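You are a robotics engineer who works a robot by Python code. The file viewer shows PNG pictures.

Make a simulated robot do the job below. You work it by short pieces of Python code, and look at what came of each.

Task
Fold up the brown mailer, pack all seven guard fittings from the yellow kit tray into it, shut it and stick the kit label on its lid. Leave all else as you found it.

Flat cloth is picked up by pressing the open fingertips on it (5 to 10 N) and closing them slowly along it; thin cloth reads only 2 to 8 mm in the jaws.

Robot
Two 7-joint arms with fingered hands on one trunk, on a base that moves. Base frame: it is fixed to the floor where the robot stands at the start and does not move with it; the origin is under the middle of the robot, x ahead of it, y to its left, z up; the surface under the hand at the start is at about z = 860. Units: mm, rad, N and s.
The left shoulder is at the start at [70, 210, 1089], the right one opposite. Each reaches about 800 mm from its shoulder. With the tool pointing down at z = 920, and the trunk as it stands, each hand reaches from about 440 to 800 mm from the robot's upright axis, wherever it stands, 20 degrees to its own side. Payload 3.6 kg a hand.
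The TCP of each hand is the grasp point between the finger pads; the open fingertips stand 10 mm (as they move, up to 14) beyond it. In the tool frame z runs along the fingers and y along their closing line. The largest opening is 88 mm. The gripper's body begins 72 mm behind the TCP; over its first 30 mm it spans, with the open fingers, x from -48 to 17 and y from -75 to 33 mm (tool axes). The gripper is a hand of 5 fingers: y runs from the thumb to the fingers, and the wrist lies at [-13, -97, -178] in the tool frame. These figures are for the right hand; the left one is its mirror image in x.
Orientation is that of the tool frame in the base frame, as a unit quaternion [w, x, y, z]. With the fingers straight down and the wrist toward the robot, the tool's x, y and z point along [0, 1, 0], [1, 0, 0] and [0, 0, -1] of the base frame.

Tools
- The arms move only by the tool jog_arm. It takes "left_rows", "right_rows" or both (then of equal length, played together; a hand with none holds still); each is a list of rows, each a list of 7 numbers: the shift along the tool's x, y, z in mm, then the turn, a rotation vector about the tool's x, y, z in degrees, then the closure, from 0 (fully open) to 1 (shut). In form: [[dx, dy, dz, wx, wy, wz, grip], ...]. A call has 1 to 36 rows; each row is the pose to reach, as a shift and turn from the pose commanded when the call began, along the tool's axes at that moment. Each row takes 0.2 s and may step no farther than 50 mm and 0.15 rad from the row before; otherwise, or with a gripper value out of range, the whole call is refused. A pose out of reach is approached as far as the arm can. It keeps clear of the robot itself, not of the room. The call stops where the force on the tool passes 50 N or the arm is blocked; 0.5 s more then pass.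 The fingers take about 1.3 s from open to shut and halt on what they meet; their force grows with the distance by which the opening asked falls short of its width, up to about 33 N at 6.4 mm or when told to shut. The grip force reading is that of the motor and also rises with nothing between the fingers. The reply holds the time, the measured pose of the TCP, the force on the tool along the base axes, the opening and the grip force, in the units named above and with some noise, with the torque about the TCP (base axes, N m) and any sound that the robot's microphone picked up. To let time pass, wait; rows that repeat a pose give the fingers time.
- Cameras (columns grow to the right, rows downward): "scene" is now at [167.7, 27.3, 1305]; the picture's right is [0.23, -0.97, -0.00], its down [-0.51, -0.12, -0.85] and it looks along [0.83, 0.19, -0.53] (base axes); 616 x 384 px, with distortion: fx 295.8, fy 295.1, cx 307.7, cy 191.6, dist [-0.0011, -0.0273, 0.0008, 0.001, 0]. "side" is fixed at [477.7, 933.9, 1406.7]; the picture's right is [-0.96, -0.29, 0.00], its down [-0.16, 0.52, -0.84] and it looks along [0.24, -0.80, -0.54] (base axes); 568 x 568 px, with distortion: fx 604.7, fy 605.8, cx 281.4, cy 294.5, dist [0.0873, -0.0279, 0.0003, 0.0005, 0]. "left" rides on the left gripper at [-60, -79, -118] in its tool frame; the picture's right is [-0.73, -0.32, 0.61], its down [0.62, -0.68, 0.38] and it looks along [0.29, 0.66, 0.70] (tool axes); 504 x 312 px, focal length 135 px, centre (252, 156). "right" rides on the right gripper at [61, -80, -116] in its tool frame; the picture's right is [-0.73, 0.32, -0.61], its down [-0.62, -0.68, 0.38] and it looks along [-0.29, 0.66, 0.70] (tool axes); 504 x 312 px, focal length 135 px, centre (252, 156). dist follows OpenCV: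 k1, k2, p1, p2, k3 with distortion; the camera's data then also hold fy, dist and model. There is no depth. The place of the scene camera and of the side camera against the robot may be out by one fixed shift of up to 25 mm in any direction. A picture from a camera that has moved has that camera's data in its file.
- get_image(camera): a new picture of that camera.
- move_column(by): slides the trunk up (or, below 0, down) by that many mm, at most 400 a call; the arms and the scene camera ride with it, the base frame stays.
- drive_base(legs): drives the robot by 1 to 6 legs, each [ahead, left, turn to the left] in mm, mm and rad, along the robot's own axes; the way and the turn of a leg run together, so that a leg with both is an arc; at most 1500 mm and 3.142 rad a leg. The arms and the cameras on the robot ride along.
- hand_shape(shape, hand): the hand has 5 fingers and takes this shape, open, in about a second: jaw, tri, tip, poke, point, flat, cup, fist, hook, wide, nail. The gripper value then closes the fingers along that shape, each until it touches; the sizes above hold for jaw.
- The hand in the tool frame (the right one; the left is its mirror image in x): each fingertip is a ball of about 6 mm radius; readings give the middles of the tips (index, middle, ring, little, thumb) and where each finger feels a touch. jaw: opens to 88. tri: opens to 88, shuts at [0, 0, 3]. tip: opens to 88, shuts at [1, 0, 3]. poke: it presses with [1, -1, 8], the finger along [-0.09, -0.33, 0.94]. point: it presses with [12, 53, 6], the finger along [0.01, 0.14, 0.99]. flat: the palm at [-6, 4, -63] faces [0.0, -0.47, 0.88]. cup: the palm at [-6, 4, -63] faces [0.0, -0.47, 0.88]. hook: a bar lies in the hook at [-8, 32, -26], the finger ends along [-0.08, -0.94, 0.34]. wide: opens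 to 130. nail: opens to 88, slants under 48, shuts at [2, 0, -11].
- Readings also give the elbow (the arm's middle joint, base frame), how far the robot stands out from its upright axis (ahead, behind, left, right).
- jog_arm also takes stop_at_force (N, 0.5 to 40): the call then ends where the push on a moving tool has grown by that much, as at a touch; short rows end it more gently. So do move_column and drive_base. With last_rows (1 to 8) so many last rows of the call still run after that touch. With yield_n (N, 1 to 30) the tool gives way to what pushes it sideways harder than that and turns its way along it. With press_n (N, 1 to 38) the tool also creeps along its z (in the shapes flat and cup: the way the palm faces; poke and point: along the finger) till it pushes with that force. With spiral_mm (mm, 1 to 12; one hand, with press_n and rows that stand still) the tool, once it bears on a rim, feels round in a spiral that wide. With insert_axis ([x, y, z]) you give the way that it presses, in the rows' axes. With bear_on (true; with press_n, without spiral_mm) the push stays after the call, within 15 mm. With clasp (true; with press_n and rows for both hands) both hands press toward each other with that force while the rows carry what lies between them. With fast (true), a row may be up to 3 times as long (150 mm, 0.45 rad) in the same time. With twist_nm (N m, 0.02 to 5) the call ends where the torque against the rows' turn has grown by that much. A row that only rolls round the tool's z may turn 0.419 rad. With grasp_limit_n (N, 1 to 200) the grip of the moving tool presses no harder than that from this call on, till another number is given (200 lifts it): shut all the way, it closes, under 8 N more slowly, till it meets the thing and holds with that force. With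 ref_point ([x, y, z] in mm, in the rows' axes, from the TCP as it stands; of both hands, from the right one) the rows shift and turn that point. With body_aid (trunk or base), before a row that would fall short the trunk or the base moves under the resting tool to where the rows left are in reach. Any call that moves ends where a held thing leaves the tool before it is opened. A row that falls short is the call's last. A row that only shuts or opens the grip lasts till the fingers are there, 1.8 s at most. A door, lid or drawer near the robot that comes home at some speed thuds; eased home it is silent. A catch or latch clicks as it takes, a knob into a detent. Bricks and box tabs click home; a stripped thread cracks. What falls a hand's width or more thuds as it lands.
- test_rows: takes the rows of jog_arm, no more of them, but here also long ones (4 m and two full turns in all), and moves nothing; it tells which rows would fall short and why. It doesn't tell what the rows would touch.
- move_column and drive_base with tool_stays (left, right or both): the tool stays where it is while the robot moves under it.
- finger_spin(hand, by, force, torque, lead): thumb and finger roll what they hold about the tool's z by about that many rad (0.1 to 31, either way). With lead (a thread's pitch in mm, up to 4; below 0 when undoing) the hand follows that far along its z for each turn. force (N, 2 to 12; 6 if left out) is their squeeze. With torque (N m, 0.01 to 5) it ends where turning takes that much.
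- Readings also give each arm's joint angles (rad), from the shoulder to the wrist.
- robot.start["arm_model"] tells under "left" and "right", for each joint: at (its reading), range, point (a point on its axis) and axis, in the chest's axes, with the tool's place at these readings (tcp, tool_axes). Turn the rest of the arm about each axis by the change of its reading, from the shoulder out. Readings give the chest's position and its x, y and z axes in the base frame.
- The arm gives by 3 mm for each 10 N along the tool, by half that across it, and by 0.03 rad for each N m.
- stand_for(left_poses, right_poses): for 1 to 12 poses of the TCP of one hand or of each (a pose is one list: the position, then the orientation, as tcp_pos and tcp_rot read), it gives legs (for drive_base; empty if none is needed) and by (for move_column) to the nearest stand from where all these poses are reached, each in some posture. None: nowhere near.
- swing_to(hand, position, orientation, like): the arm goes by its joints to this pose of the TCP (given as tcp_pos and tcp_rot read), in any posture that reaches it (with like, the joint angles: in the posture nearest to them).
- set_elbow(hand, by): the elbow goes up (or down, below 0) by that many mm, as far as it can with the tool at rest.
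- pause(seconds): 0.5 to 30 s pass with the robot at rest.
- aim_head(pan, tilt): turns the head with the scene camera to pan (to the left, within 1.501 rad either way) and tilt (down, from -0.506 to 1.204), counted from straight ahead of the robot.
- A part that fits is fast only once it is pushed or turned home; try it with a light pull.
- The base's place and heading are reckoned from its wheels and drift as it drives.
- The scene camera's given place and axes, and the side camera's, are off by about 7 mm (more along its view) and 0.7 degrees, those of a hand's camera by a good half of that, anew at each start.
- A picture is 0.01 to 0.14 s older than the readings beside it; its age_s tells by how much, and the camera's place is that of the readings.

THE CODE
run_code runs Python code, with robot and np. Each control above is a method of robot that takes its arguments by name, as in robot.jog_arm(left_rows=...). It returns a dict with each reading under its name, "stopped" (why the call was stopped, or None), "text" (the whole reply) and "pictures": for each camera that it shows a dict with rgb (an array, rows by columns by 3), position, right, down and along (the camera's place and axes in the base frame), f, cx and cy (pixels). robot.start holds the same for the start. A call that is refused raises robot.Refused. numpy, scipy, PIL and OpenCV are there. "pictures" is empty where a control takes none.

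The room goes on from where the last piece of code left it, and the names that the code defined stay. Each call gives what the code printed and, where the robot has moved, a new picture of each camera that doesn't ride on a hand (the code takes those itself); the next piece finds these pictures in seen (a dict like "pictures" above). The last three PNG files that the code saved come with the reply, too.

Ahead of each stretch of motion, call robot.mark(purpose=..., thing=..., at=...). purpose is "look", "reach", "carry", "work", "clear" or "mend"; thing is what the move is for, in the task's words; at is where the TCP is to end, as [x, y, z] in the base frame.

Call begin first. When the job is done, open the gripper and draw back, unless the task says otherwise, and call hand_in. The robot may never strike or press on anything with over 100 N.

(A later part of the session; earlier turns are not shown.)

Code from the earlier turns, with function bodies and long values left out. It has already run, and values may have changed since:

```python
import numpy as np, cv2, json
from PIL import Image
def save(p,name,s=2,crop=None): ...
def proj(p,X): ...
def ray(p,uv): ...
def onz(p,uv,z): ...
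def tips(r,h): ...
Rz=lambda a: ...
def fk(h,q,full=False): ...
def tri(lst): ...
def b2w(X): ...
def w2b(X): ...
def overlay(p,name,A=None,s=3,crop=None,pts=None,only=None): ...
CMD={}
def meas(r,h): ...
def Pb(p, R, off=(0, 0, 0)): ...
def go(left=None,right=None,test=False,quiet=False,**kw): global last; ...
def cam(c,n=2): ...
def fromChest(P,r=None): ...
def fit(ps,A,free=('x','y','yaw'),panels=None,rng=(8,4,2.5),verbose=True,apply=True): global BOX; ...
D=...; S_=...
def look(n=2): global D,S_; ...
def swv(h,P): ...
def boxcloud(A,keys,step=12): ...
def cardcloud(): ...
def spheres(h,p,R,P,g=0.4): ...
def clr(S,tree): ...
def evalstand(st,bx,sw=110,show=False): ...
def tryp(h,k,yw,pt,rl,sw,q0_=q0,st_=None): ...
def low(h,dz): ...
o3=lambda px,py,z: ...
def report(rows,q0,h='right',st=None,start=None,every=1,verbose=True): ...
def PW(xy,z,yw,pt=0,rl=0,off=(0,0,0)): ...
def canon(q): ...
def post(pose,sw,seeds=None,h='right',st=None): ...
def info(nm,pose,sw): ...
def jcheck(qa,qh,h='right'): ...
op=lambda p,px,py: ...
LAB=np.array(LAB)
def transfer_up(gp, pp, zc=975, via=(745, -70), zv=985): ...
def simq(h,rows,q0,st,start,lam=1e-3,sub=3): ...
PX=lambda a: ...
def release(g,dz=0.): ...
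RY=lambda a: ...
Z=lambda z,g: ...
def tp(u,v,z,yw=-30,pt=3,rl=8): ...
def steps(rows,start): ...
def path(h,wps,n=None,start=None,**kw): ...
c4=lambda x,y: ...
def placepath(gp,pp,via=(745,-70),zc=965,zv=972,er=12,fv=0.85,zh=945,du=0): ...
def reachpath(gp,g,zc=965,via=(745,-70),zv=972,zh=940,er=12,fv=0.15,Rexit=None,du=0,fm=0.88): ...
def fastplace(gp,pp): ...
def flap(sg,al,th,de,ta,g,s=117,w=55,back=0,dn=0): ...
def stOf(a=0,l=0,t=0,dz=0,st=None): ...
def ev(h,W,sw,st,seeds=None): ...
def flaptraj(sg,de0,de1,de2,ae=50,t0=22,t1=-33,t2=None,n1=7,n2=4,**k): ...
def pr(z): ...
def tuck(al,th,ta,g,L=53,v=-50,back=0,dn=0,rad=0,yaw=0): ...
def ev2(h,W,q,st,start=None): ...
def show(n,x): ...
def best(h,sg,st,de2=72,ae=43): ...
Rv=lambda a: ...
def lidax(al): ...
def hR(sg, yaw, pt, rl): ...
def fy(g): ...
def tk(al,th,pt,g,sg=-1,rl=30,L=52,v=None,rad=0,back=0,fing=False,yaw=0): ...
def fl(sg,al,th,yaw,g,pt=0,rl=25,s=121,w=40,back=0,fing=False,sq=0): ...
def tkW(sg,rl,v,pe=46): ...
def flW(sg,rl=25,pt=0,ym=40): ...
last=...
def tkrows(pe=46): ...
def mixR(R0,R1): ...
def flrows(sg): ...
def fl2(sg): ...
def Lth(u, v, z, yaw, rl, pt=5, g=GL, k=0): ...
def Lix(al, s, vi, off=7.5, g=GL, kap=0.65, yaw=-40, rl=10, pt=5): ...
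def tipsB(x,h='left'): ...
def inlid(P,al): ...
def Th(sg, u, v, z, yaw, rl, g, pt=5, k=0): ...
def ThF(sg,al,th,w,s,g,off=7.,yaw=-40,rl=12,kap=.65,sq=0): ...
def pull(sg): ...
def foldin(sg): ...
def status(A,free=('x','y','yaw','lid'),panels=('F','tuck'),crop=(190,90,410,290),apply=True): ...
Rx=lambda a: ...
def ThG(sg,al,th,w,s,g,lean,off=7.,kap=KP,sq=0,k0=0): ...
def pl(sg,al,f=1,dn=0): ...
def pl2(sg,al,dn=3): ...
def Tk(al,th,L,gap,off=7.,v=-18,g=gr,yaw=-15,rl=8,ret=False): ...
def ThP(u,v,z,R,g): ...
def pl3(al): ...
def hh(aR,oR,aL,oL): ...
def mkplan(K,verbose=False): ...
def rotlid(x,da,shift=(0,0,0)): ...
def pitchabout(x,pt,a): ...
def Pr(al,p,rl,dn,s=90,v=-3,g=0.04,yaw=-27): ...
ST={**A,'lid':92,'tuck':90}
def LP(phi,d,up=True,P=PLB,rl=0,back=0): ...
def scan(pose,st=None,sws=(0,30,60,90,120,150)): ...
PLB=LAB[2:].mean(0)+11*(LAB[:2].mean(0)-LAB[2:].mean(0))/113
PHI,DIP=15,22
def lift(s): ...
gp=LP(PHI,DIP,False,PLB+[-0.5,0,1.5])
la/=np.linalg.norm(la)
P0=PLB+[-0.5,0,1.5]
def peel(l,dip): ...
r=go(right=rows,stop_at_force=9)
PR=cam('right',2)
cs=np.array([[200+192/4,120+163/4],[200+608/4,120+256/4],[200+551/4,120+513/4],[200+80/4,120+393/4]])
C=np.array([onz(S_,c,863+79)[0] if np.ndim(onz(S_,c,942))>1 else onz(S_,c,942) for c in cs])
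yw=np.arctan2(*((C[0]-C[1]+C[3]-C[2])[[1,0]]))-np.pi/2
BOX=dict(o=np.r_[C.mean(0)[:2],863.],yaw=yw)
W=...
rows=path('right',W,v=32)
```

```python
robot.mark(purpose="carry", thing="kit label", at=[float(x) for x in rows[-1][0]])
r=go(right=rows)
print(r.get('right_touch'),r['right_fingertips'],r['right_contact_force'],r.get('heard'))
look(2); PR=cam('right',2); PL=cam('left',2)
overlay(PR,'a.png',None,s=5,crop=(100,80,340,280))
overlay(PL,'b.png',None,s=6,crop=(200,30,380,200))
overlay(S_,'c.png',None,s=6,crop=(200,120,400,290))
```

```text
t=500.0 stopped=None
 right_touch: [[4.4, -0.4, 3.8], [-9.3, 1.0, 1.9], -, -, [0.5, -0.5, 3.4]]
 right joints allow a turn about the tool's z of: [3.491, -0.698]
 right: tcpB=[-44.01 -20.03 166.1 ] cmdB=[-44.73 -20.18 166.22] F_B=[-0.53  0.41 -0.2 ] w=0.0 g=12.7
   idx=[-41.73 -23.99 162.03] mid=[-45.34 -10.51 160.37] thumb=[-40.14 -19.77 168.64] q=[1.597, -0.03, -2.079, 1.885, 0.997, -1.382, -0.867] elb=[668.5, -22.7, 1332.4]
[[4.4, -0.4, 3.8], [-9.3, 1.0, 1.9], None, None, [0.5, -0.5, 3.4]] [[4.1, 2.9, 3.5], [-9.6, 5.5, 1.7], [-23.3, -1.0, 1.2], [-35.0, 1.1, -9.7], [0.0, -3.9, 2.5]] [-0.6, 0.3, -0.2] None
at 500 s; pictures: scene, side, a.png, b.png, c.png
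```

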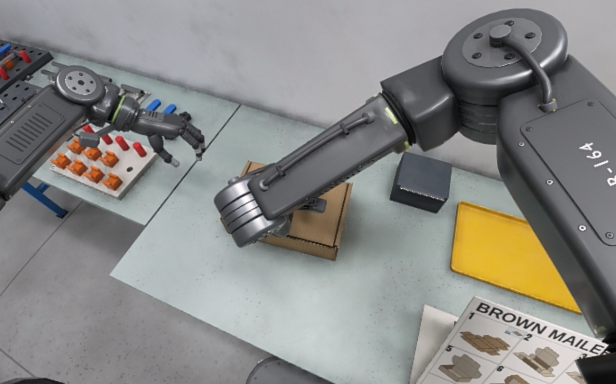

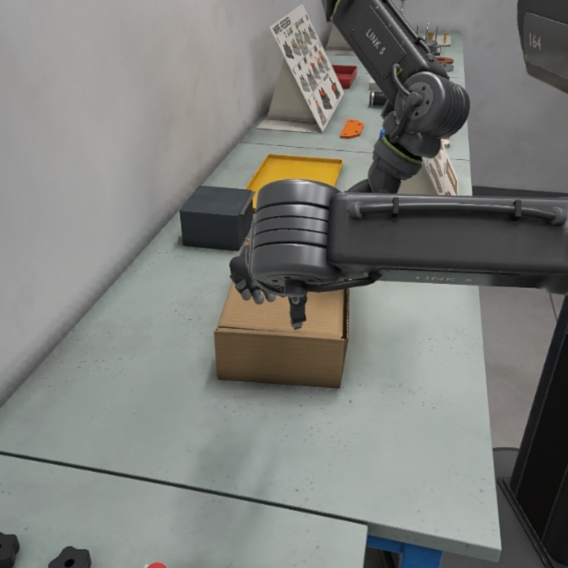

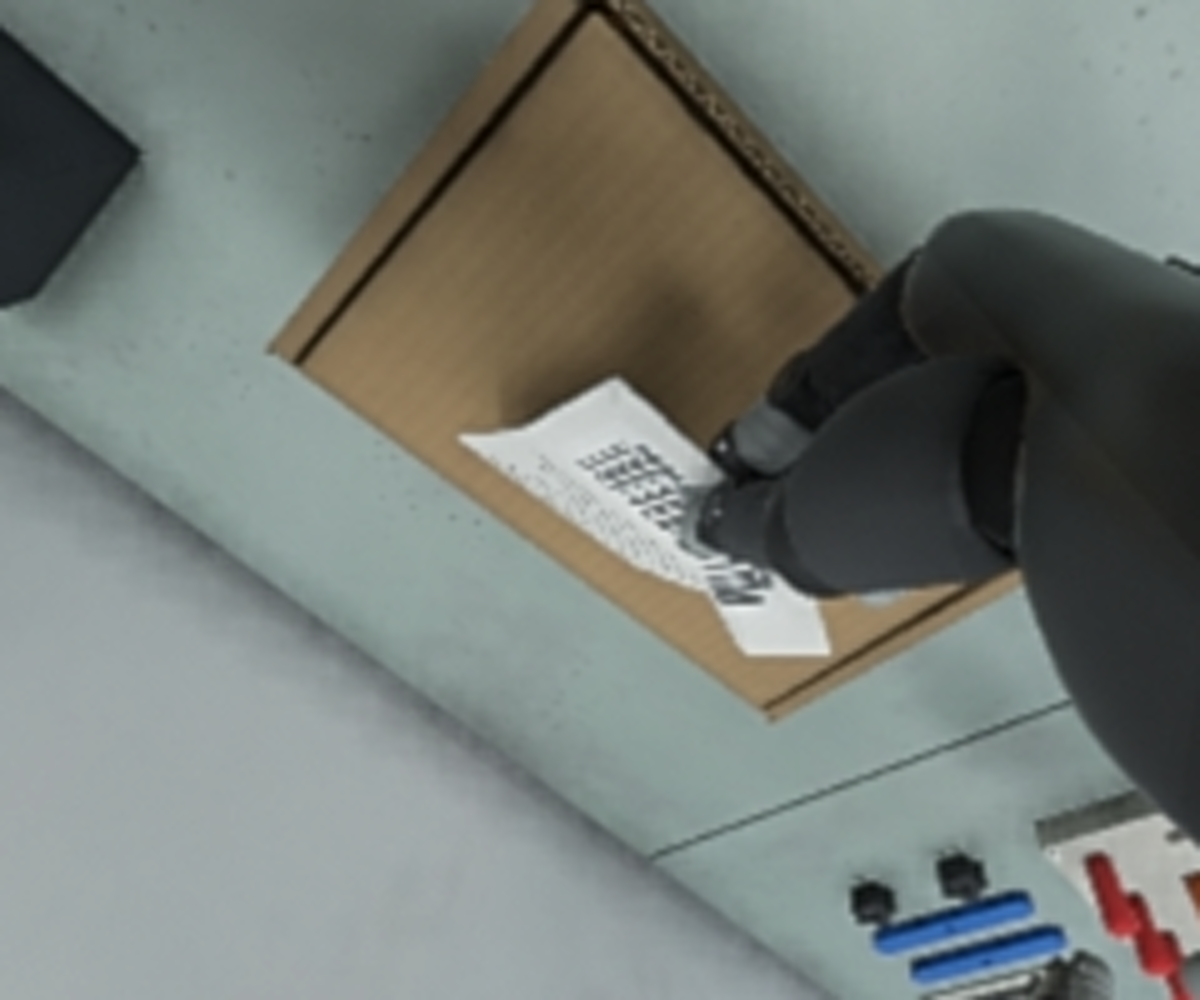

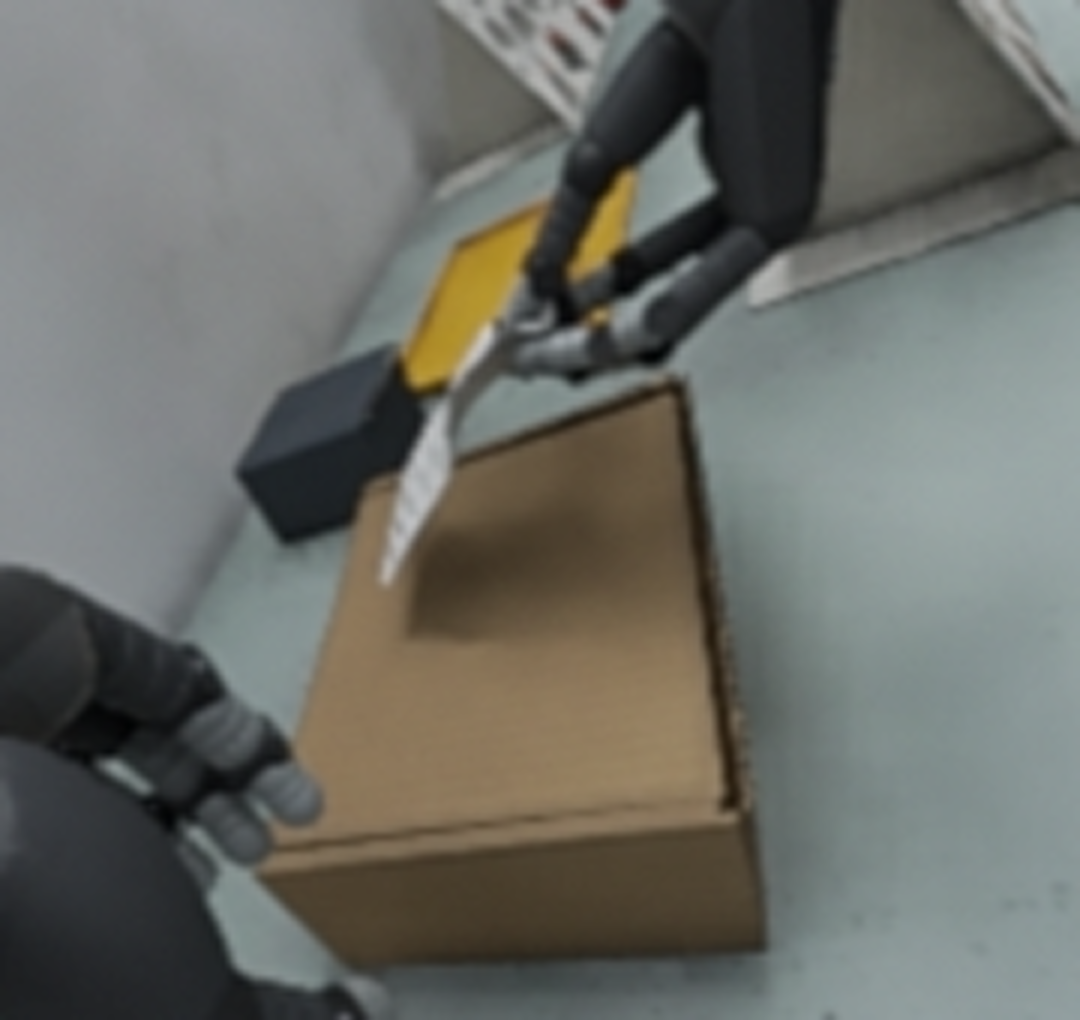

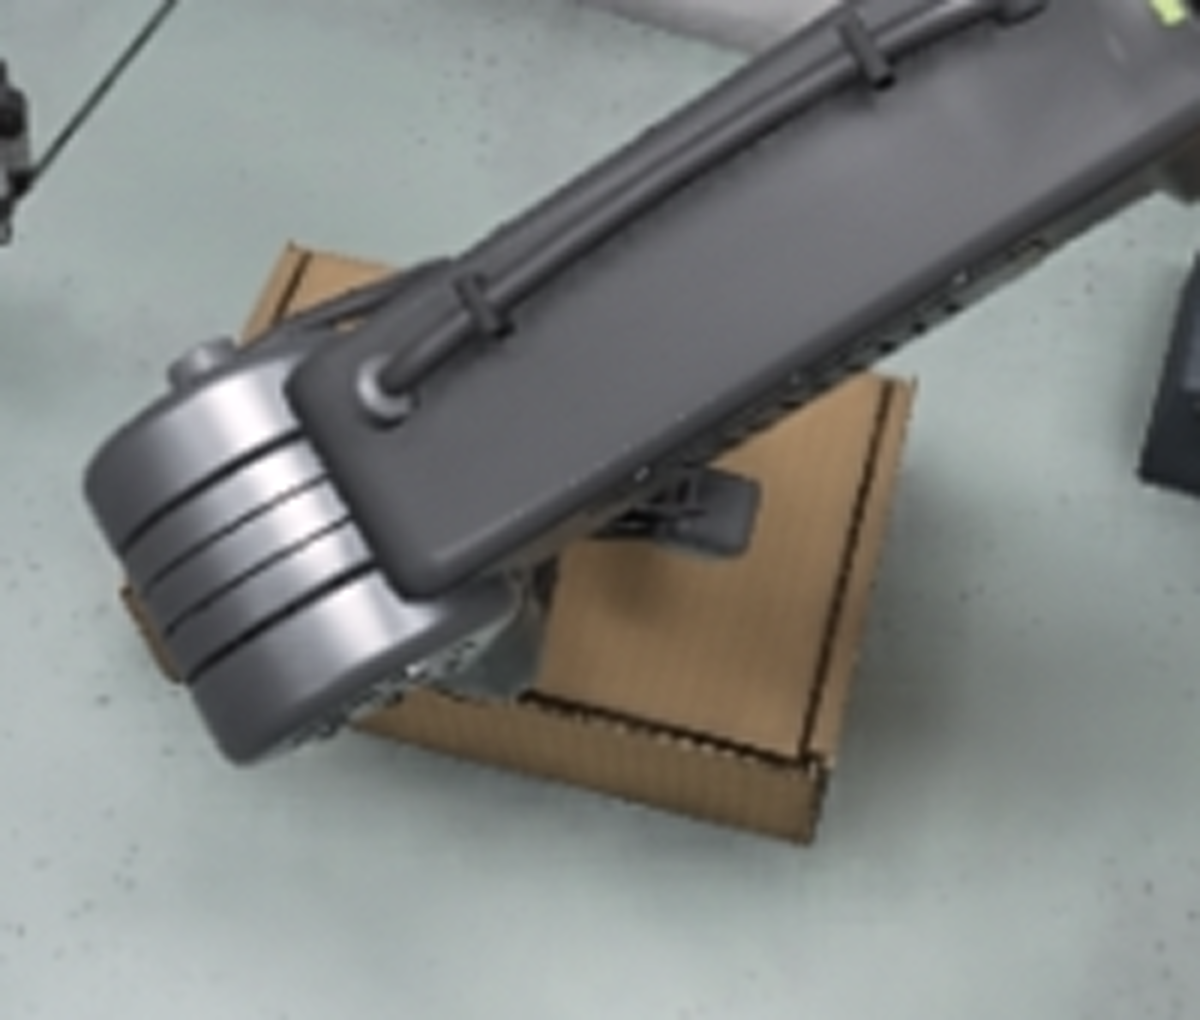

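```python
PR=cam('right',4); PL=cam('left',4)
for nm,a,b in(('far-left',(264.2,128),(240,198)),('far-right',(273.5,96.7),(191.6,167.4)),('near-right',(281.2,84.2),(223.4,155.6)),('near-left',(288.3,81.7),(266,210.6))):
    X,e=tri([(PL,np.array(a)),(PR,np.array(b))]); print(nm,w2b(X).round(1),e)
cor=b2w(np.array([[82,127,79],[82,-127,79],[-82,-127,79],[-82,127,79.]]))
overlay(PL,'a.png',None,s=12,crop=(250,60,320,145),pts=list(tips(last,'right'))+list(cor))
overlay(PR,'b.png',None,s=10,crop=(175,140,285,230),pts=list(tips(last,'right'))+list(cor))
```

```text
far-left [ 24.1  28.9 111.8] [3.6, 3.6]
far-right [  7.9 -66.9 135.3] [1.7, 1.7]
near-right [-34.3 -53.6 155.5] [10.4, 10.4]
near-left [-50.8   9.8 184.7] [2.1, 2.1]
at 500 s; pictures: a.png, b.png
```

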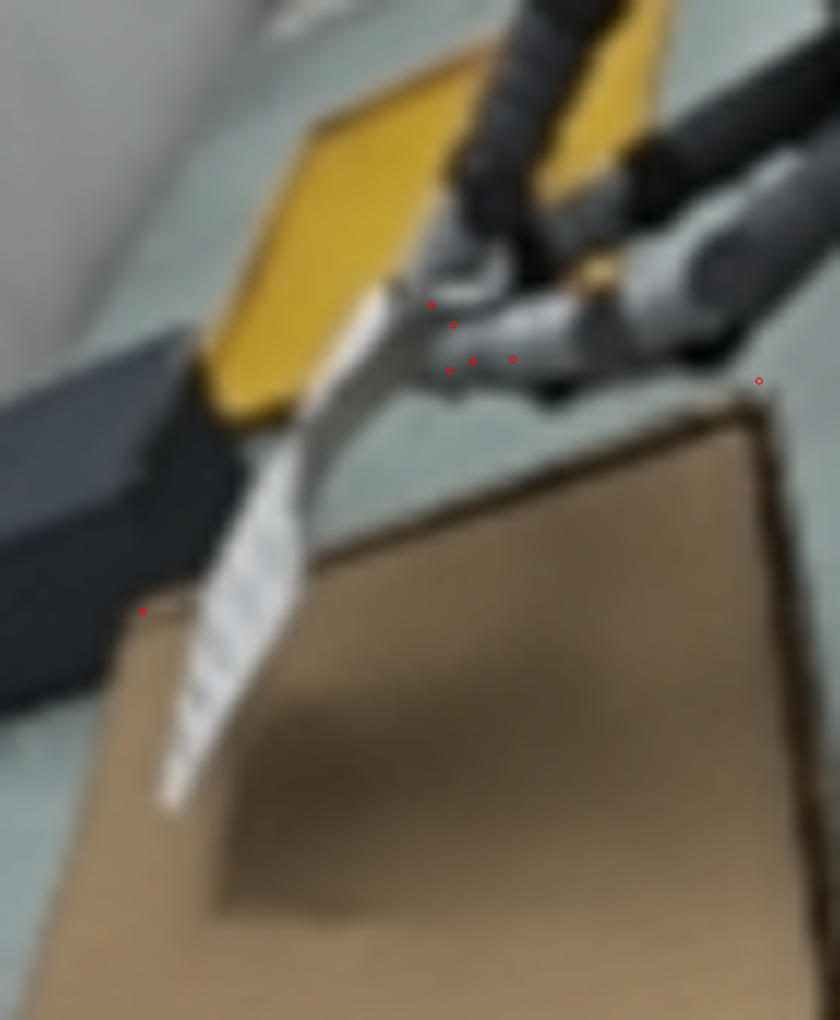

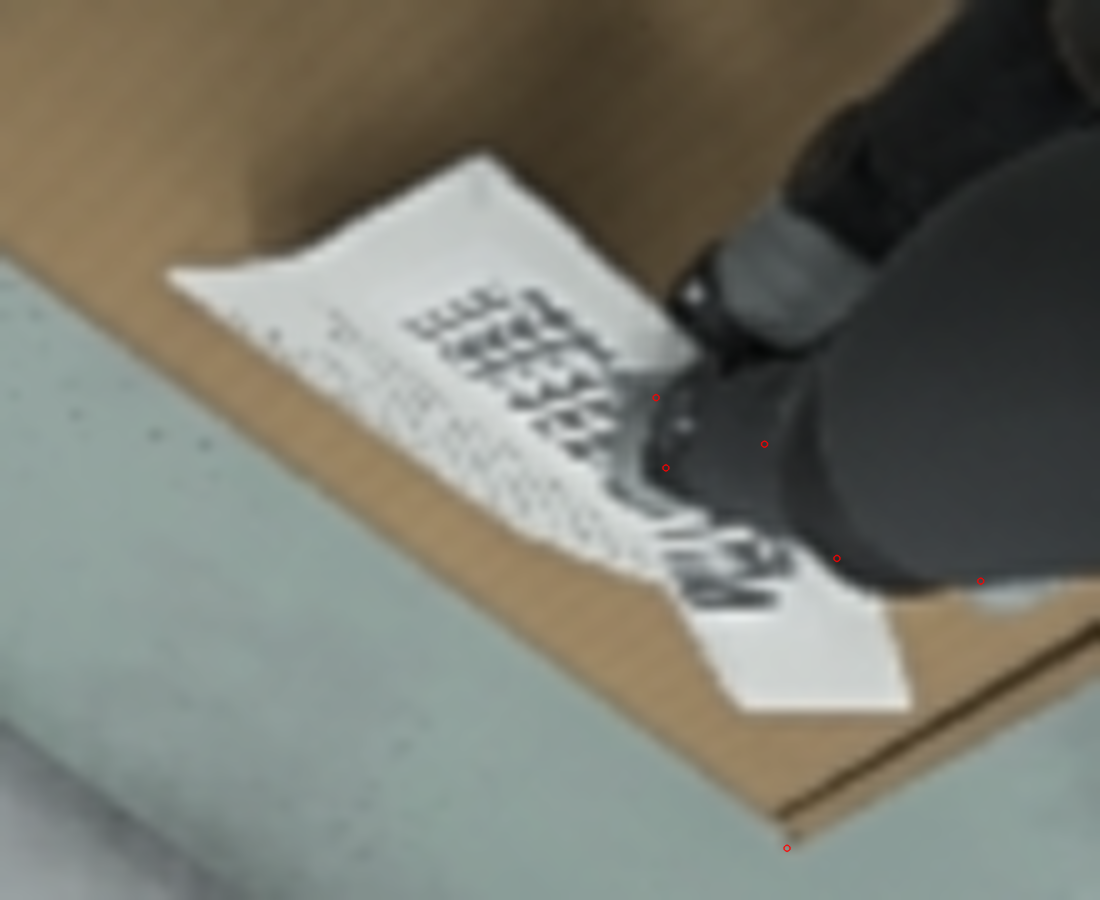

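```python
p,R=meas(last,'right'); pin=p+R@[0,0,3]; print('pinch',w2b(pin).round(1))
def onsph(c,uv,ce,rad):
    d=ray(c,np.array(uv))[0]; o=np.array(c['position'])-ce; b=o@d; disc=b*b-(o@o-rad*rad)
    return [w2b(c['position']+d*t).round(1) for t in(-b-np.sqrt(disc),-b+np.sqrt(disc))] if disc>0 else ('miss',np.sqrt(o@o-b*b))
for rad in (100,106): print(rad,'far-left',onsph(PL,(264.2,127.5),pin,rad),'far-right',onsph(PR,(191.6,167.4),pin,rad))
print('near-right',onsph(PR,(223.4,155.6),pin,39),'near-left',onsph(PR,(266,210.6),pin,38))
f=lambda c,uv:w2b(np.ravel(onz(c,np.array(uv),941.))).round(1)
print('shadow L',f(PL,(267.9,136.3)),f(PL,(285,135)),'shadow R',f(PR,(200.5,162.5)))
print('cams',w2b(PL['position']).round(),w2b(PR['position']).round())
```

```text
pinch [-41.3 -19.8 164.9]
100 far-left [array([  9.7,  61.9, 138. ]), array([ 31.7,  18. , 108. ])] far-right [array([-80.9, -75.5, 237.8]), array([ 30.8, -64.9, 112.2])]
106 far-left [array([  3.3,  74.6, 146.6]), array([38.1,  5.3, 99.3])] far-right [array([-85.6, -76. , 243.1]), array([ 35.5, -64.5, 106.9])]
near-right [array([-53.1, -56.9, 167.3]), array([-39.1, -52.2, 143.2])] near-left [array([-53.5,   4. , 191.8]), array([-45.4,  14.4, 180.8])]
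shadow L [35.3 17.5 78. ] [-11.5  28.9  78. ] shadow R [ 40.1 -57.4  78. ]
cams [-99. 278. 286.] [-118.  -79.  280.]
at 500 s; pictures: none, as the robot has not moved
```

```python
PH2=PHI+2
W=[(*LP(PH2,25,False,b2w([-22,-17,150])),1.),(*LP(PH2,26,False,b2w([-18,-17,136])),1.),(*LP(PH2,28,False,b2w([-29,-17,118])),1.),(*LP(PH2,30,False,b2w([-37,-17,102])),1.)]
rR=path('right',W,n=11); report(rR,last['right_joint angles'],verbose=False)
LY=-82
def LW(u,v,z,g=.8,yaw=LY,rl=5,pt=3): return (*Pb([u,v,z],hR(1,yaw,pt,rl),[9.,fy(g),3.]),g)   # left hand by its middle fingertip
hov=LW(34,-32,118); Rm=mixR(CMD['left'][1],hov[1])
rL=path('left',[(b2w([12,120,178]),Rm(.4),.7),(b2w([28,10,160]),Rm(.95),.8),hov],n=11)
report(rL,last['left_joint angles'],h='left',verbose=False)
oR=simq('right',rR,last['right_joint angles'],last,CMD['right']); dn=LW(34,-32,86); oL=simq('left',rL+[dn],last['left_joint angles'],last,CMD['left']); print(hh(rR+[rR[-1]],oR+[oR[-1]],rL+[dn],oL))
for u,v in((48,-55),(48,12),(-40,-55),(-40,12)):
    x=simq('left',path('left',[LW(u,v,86)],start=dn),oL[-1][0],last,dn[:2])[-1]; print(u,v,x[0].round(2),round(x[1],1))
print(tipsB(hov))
```

```text
=> emax 0.0 card 175 lid 4 wall -1 disp 222 dqmax 0.03 margin 0.06 d 400-429 sw_end 112 [ 1.51 -0.04 -2.18  1.74  0.99 -1.19 -0.95]
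=> emax 0.0 card 319 lid 40 wall 64 disp 169 dqmax 0.06 margin 0.10 d 497-510 sw_end 73 [ 1.05  0.46 -1.33  1.33  1.75 -1.09 -1.01]
[(179, 21, 23), (161, 17, 23), (139, 17, 23), (117, 24, 23), (95, 24, 23), (77, 24, 23), (66, 24, 23), (62, 24, 23), (57, 24, 23), (49, 16, 19), (43, 16, 19), (38, 16, 19)]
48 -55 [ 1.05  0.34 -1.4   1.16  1.79 -1.03 -1.08] 0.0
48 12 [ 1.05  0.45 -1.37  1.13  1.87 -1.1  -1.23] 0.0
-40 -55 [ 1.    0.59 -1.48  1.63  1.65 -0.89 -0.84] 0.0
-40 12 [ 0.98  0.71 -1.43  1.6   1.77 -0.96 -1.03] 0.0
[[20.0, -34.0, 119.0], [21.0, -3.0, 117.0]]
at 500 s; pictures: none, as the robot has not moved
```

```python
robot.mark(purpose="carry", thing="kit label", at=[float(x) for x in rR[-1][0]])
r=go(right=rR,left=rL)
print(r.get('right_touch'),r.get('left_touch'),r.get('heard'))
look(2); PR=cam('right',2); PL=cam('left',2)
def top(c,name=None,z=78.5,s=3.5):
    us=np.arange(110,-110,-1/s); vs=np.arange(150,-150,-1/s); V,U=np.meshgrid(vs,us)
    uv=proj(c,b2w(np.c_[U.ravel(),V.ravel(),np.full(U.size,z)])).reshape(*U.shape,2).astype(np.float32)
    im=cv2.remap(np.ascontiguousarray(c['rgb']),uv[...,0],uv[...,1],cv2.INTER_CUBIC)
    for u in range(-100,101,20): cv2.line(im,(0,int((110-u)*s)),(12,int((110-u)*s)),(255,0,0),1); cv2.putText(im,str(u),(14,int((110-u)*s)+4),0,.4,(255,0,0))
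    for v in range(-140,141,20): cv2.line(im,(int((150-v)*s),0),(int((150-v)*s),12),(255,0,0),1); cv2.putText(im,str(v),(int((150-v)*s)-12,25),0,.4,(255,0,0))
    if name: Image.fromarray(im).save(name)
    return im
top(PR,'a.png'); overlay(PL,'b.png',None,s=4,crop=(150,40,450,280)); top(S_,'c.png')
```

```text
t=503.0 stopped=None
 right_touch: [[4.4, -0.1, 4.3], [-9.3, 0.0, 2.5], -, -, [1.4, 0.5, 2.9]]
 left joints allow a turn about the tool's z of: [0.698, -1.571]
 right joints allow a turn about the tool's z of: [3.491, -0.698]
 left: tcpB=[ 23.43 -18.62 120.9 ] cmdB=[ 23.3  -18.38 120.99] F_B=[-0.22 -0.06  0.1 ] w=17.9 g=0.1
   idx=[ 21.08 -34.41 119.58] mid=[ 34.55 -33.05 118.09] thumb=[ 21.19  -3.95 117.51] q=[0.958, 0.445, -1.185, 1.347, 1.637, -1.166, -0.99] elb=[402.3, 395.5, 1184.4]
 right: tcpB=[-39.9  -15.74 103.6 ] cmdB=[-39.58 -17.27 103.5 ] F_B=[-1.63  0.52 -0.8 ] w=0.0 g=12.2
   idx=[-37.73 -19.92  98.41] mid=[-42.76  -5.55  98.69] thumb=[-34.95 -17.26 105.45] q=[1.471, -0.024, -2.136, 1.742, 0.962, -1.236, -0.97] elb=[668.0, -25.3, 1293.1]
[[4.4, -0.1, 4.3], [-9.3, 0.0, 2.5], None, None, [1.4, 0.5, 2.9]] None None
at 503 s; pictures: scene, side, a.png, b.png, c.png
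```

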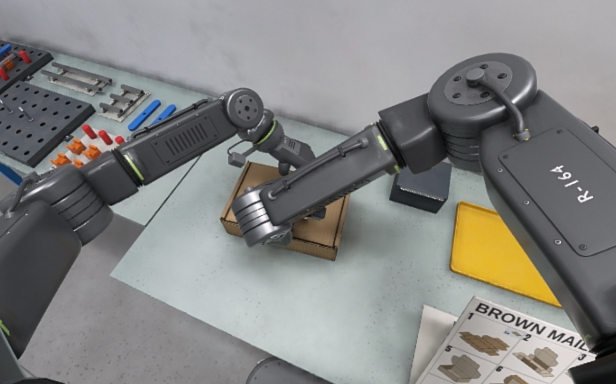

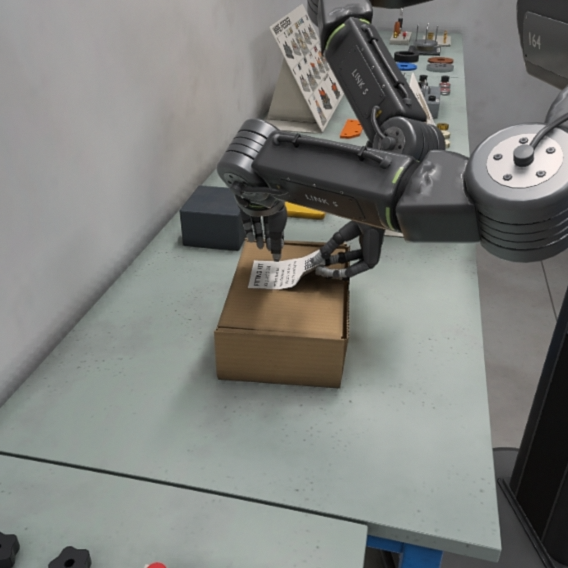

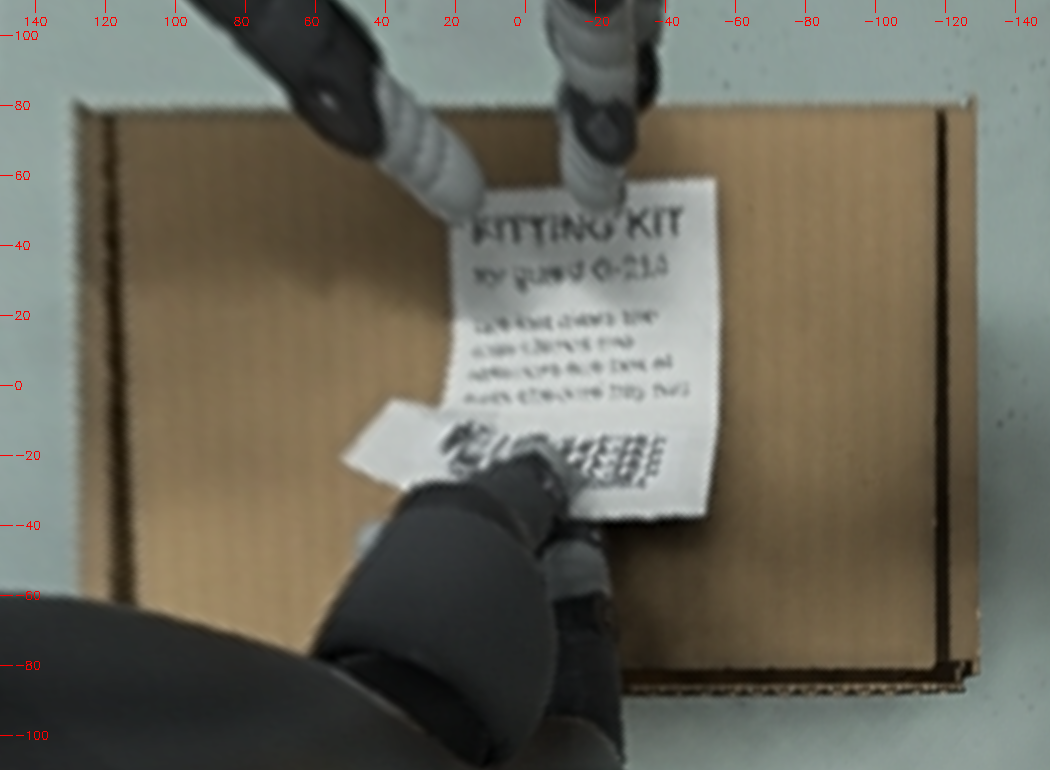

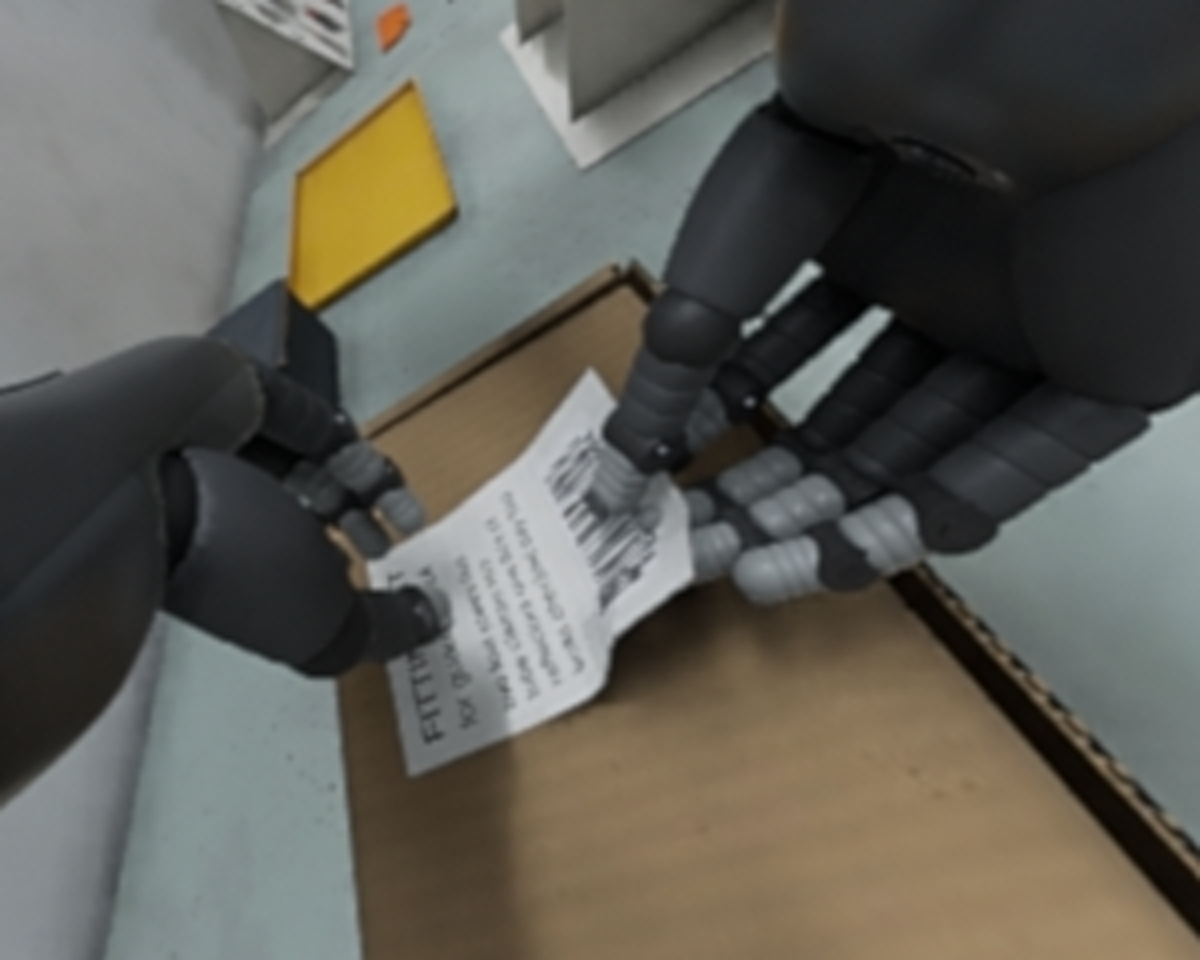

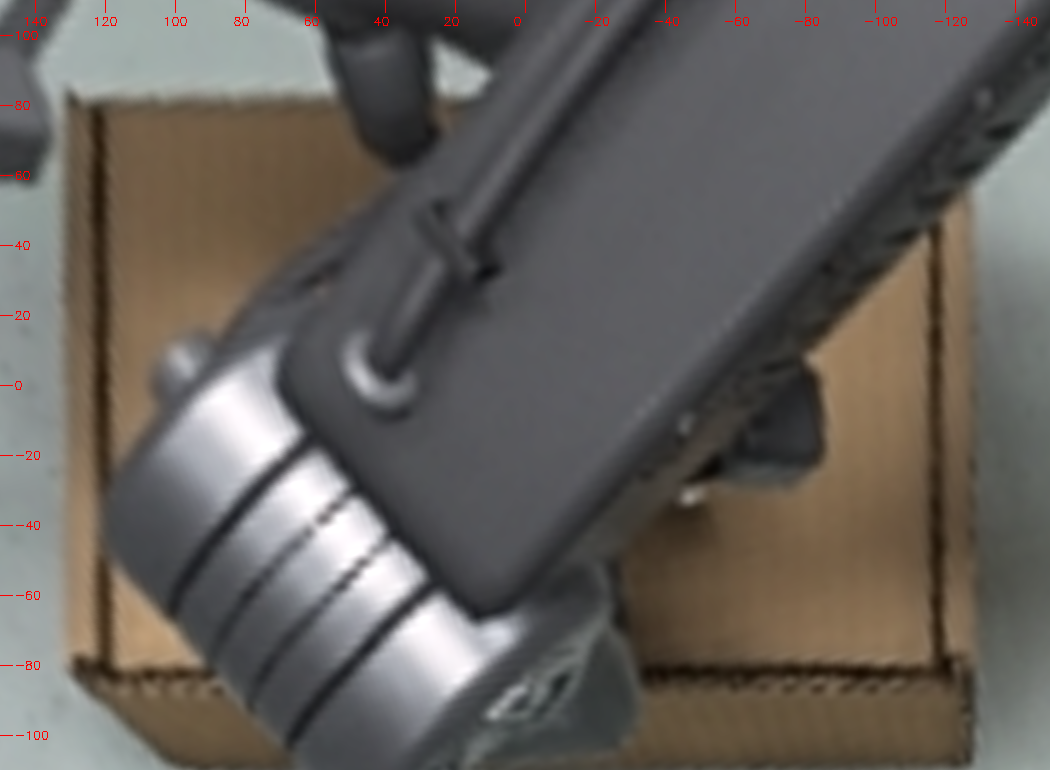

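```python
rows=path('left',[LW(34,-32,89)],n=4)
robot.mark(purpose="work", thing="kit label", at=[float(x) for x in LW(34,-32,85)[0]])
r=go(left=rows,quiet=True)
r=go(left=[rows[-1]]*4,press_n=6,bear_on=True)
print(r.get('right_touch'),r.get('left_touch'),r.get('heard')); print(w2b(tips(r,'left')).round(1))
PR=cam('right',2); PL=cam('left',2); top(PR,'a.png'); overlay(PL,'b.png',None,s=4,crop=(150,40,450,280))
```

```text
t=505.6 stopped=None
 left_mean force: [-0.28, 0.66, 4.0]
 left_still pressing with: 6
 left_touch: [-, -, -, -, [-3.8, -17.7, 9.5]]
 right_mean force: [0.2, -0.05, -0.2]
 right_touch: [[5.9, 1.0, 4.1], [-9.4, 0.5, 2.2], -, -, [0.6, 0.4, 2.4]]
 left joints allow a turn about the tool's z of: [0.698, -1.222]
 left: tcpB=[ 23.41 -19.23  89.4 ] cmdB=[ 23.3  -19.45  87.15] F_B=[0.19 0.98 7.5 ] w=16.9 g=0.1
   idx=[ 21.03 -35.01  88.05] mid=[ 34.49 -33.68  86.54] thumb=[20.15 -4.41 85.81] q=[0.918, 0.407, -1.189, 1.257, 1.625, -1.138, -1.066] elb=[404.2, 381.4, 1170.5]
[[5.9, 1.0, 4.1], [-9.4, 0.5, 2.2], None, None, [0.6, 0.4, 2.4]] [None, None, None, None, [-3.8, -17.7, 9.5]] None
[[ 21.  -35.   88.1]
 [ 34.5 -33.7  86.5]
 [ 47.8 -30.7  88.2]
 [ 61.2 -30.7  97.5]
 [ 20.1  -4.4  85.8]]
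at 506 s; pictures: scene, side, a.png, b.png
```

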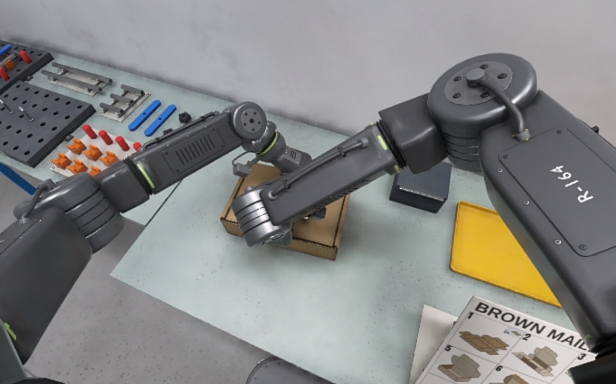

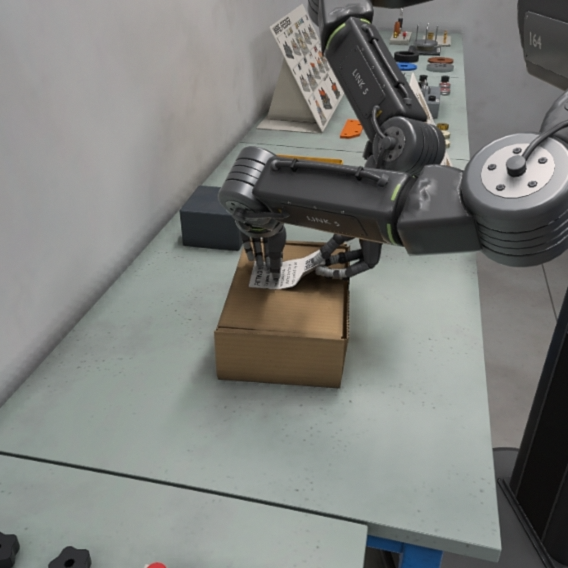

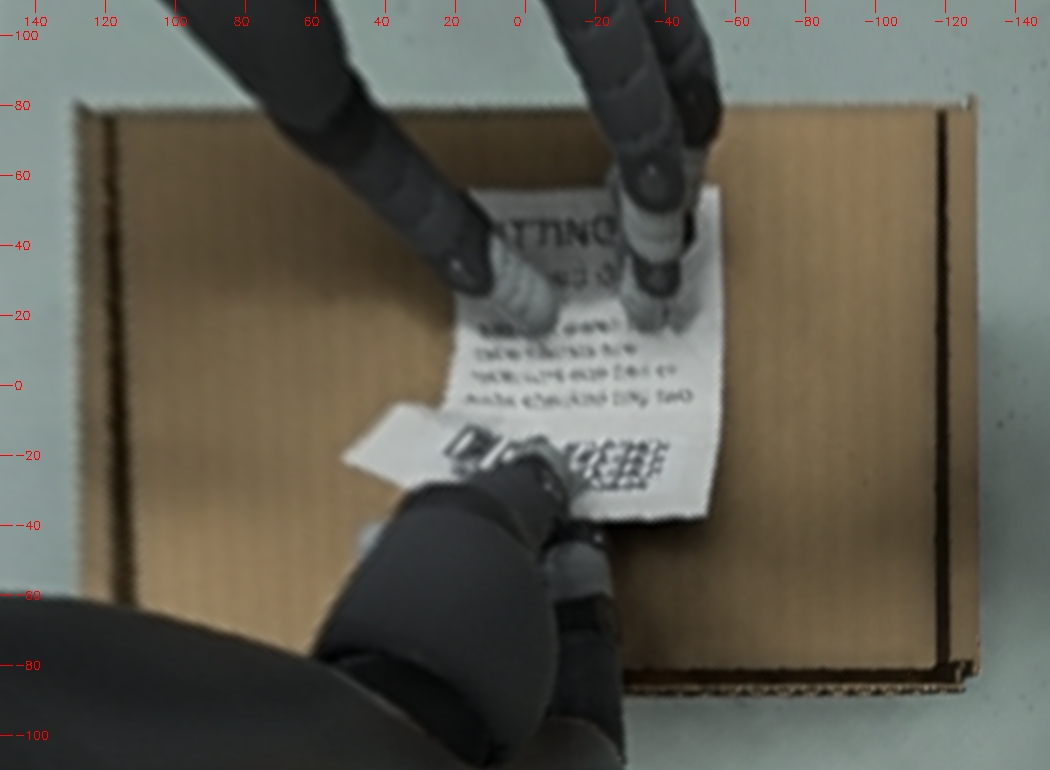

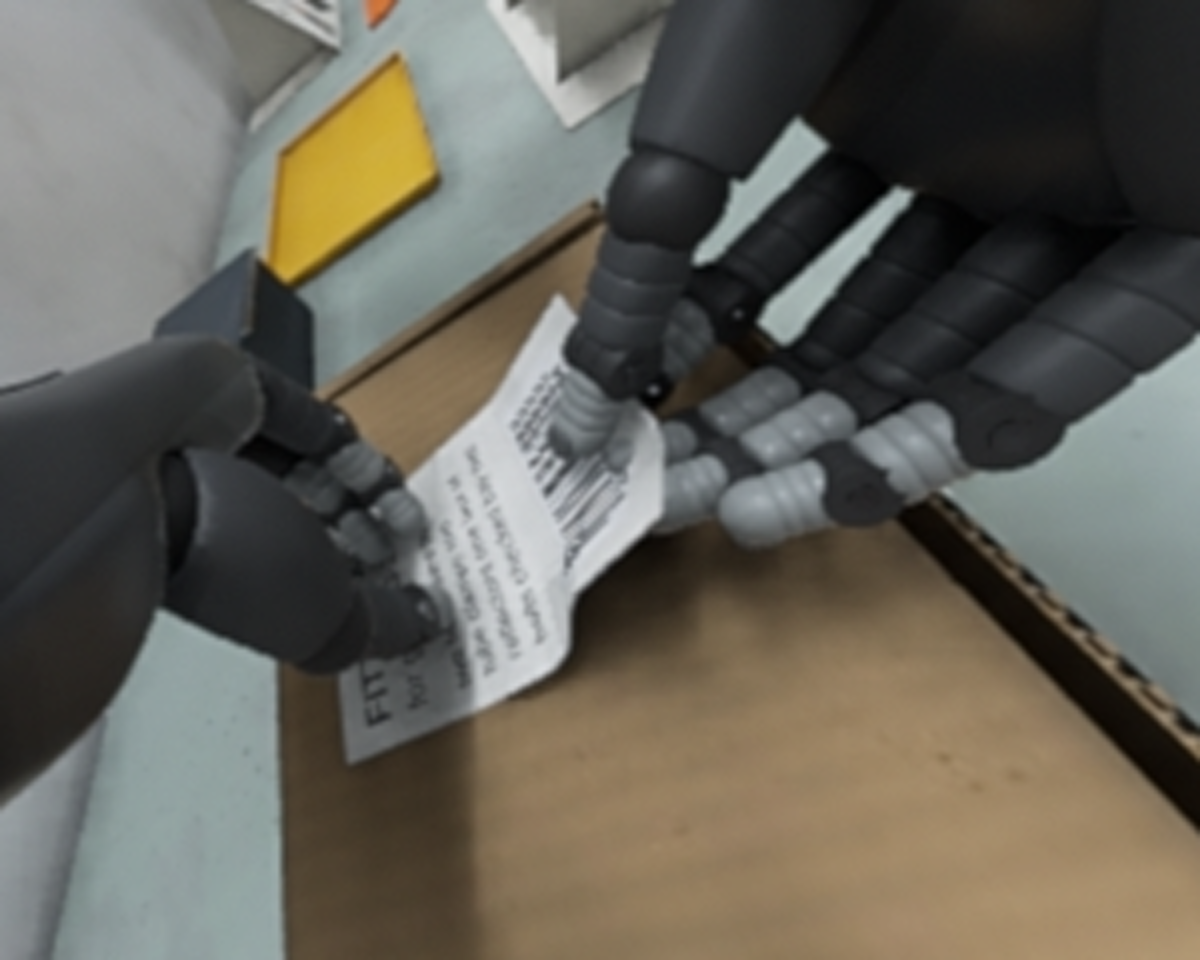

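```python
p0,R0=CMD['right']; Rb=Rz(BOX['yaw']); up_=-R0[:,1]
first=[(p0+up_*4,R0,.85),(p0+up_*9+Rb@[-2,0,0],R0,.7),(p0+up_*11+Rb@[-10,0,1],R0,.65)]
W=[(p0+up_*11+Rb@[-36,0,6],R0,.6),(*LP(PH2,30,False,b2w([-84,-50,150])),.5),(*LP(PH2,32,False,b2w([-55,-160,180])),.35),(*LP(PH2,34,False,np.array([725,-25,1045.])),.2)]
rows=first+path('right',W,start=first[-1],v=38)
report(rows,last['right_joint angles'],verbose=False)
o=simq('right',rows,last['right_joint angles'],last,CMD['right']); oL=[(0,0,fromChest(fk('left',np.array(last['left_joint angles']),True)[2]))]*len(rows); print(min(hh(rows,o,[(*CMD['left'],.8)]*len(rows),oL)))
robot.mark(purpose="clear", thing="kit label", at=[float(x) for x in rows[-1][0]])
r=go(right=rows)
print(r.get('right_touch'),r.get('left_touch'),r.get('heard'),r['left_contact_force'],r.get('left_still pressing with'))
look(2); PL=cam('left',2); top(S_,'a.png'); overlay(PL,'b.png',None,s=4,crop=(150,40,450,280)); save(D,'c.png',8,(215,230,355,330))
```

```text
=> emax 0.0 card 90 lid 6 wall 2 disp 123 dqmax 0.16 margin 0.07 d 276-433 sw_end 121 [ 1.93  0.75 -2.45  2.35  0.92 -1.03 -1.22]
(34, 16, 19)
t=509.6 stopped=None
 left_still pressing with: 6
 left_touch: [-, -, -, -, [4.5, -16.4, 10.0]]
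 right joints allow a turn about the tool's z of: [4.712, -0.873]
 right: tcpB=[   4.28 -253.75  183.5 ] cmdB=[   3.99 -255.35  183.68] F_B=[0.02 0.1  0.8 ] w=72.5 g=0.0
   idx=[ -14.61 -260.11  146.67] mid=[ -16.55 -246.04  147.19] thumb=[  30.67 -251.6   217.28] q=[1.791, 0.852, -2.283, 2.351, 0.904, -1.141, -1.309] elb=[699.6, -288.9, 1369.4]
None [None, None, None, None, [4.5, -16.4, 10.0]] None [-0.7, -0.4, 6.2] 6
at 510 s; pictures: scene, side, a.png, b.png, c.png
```

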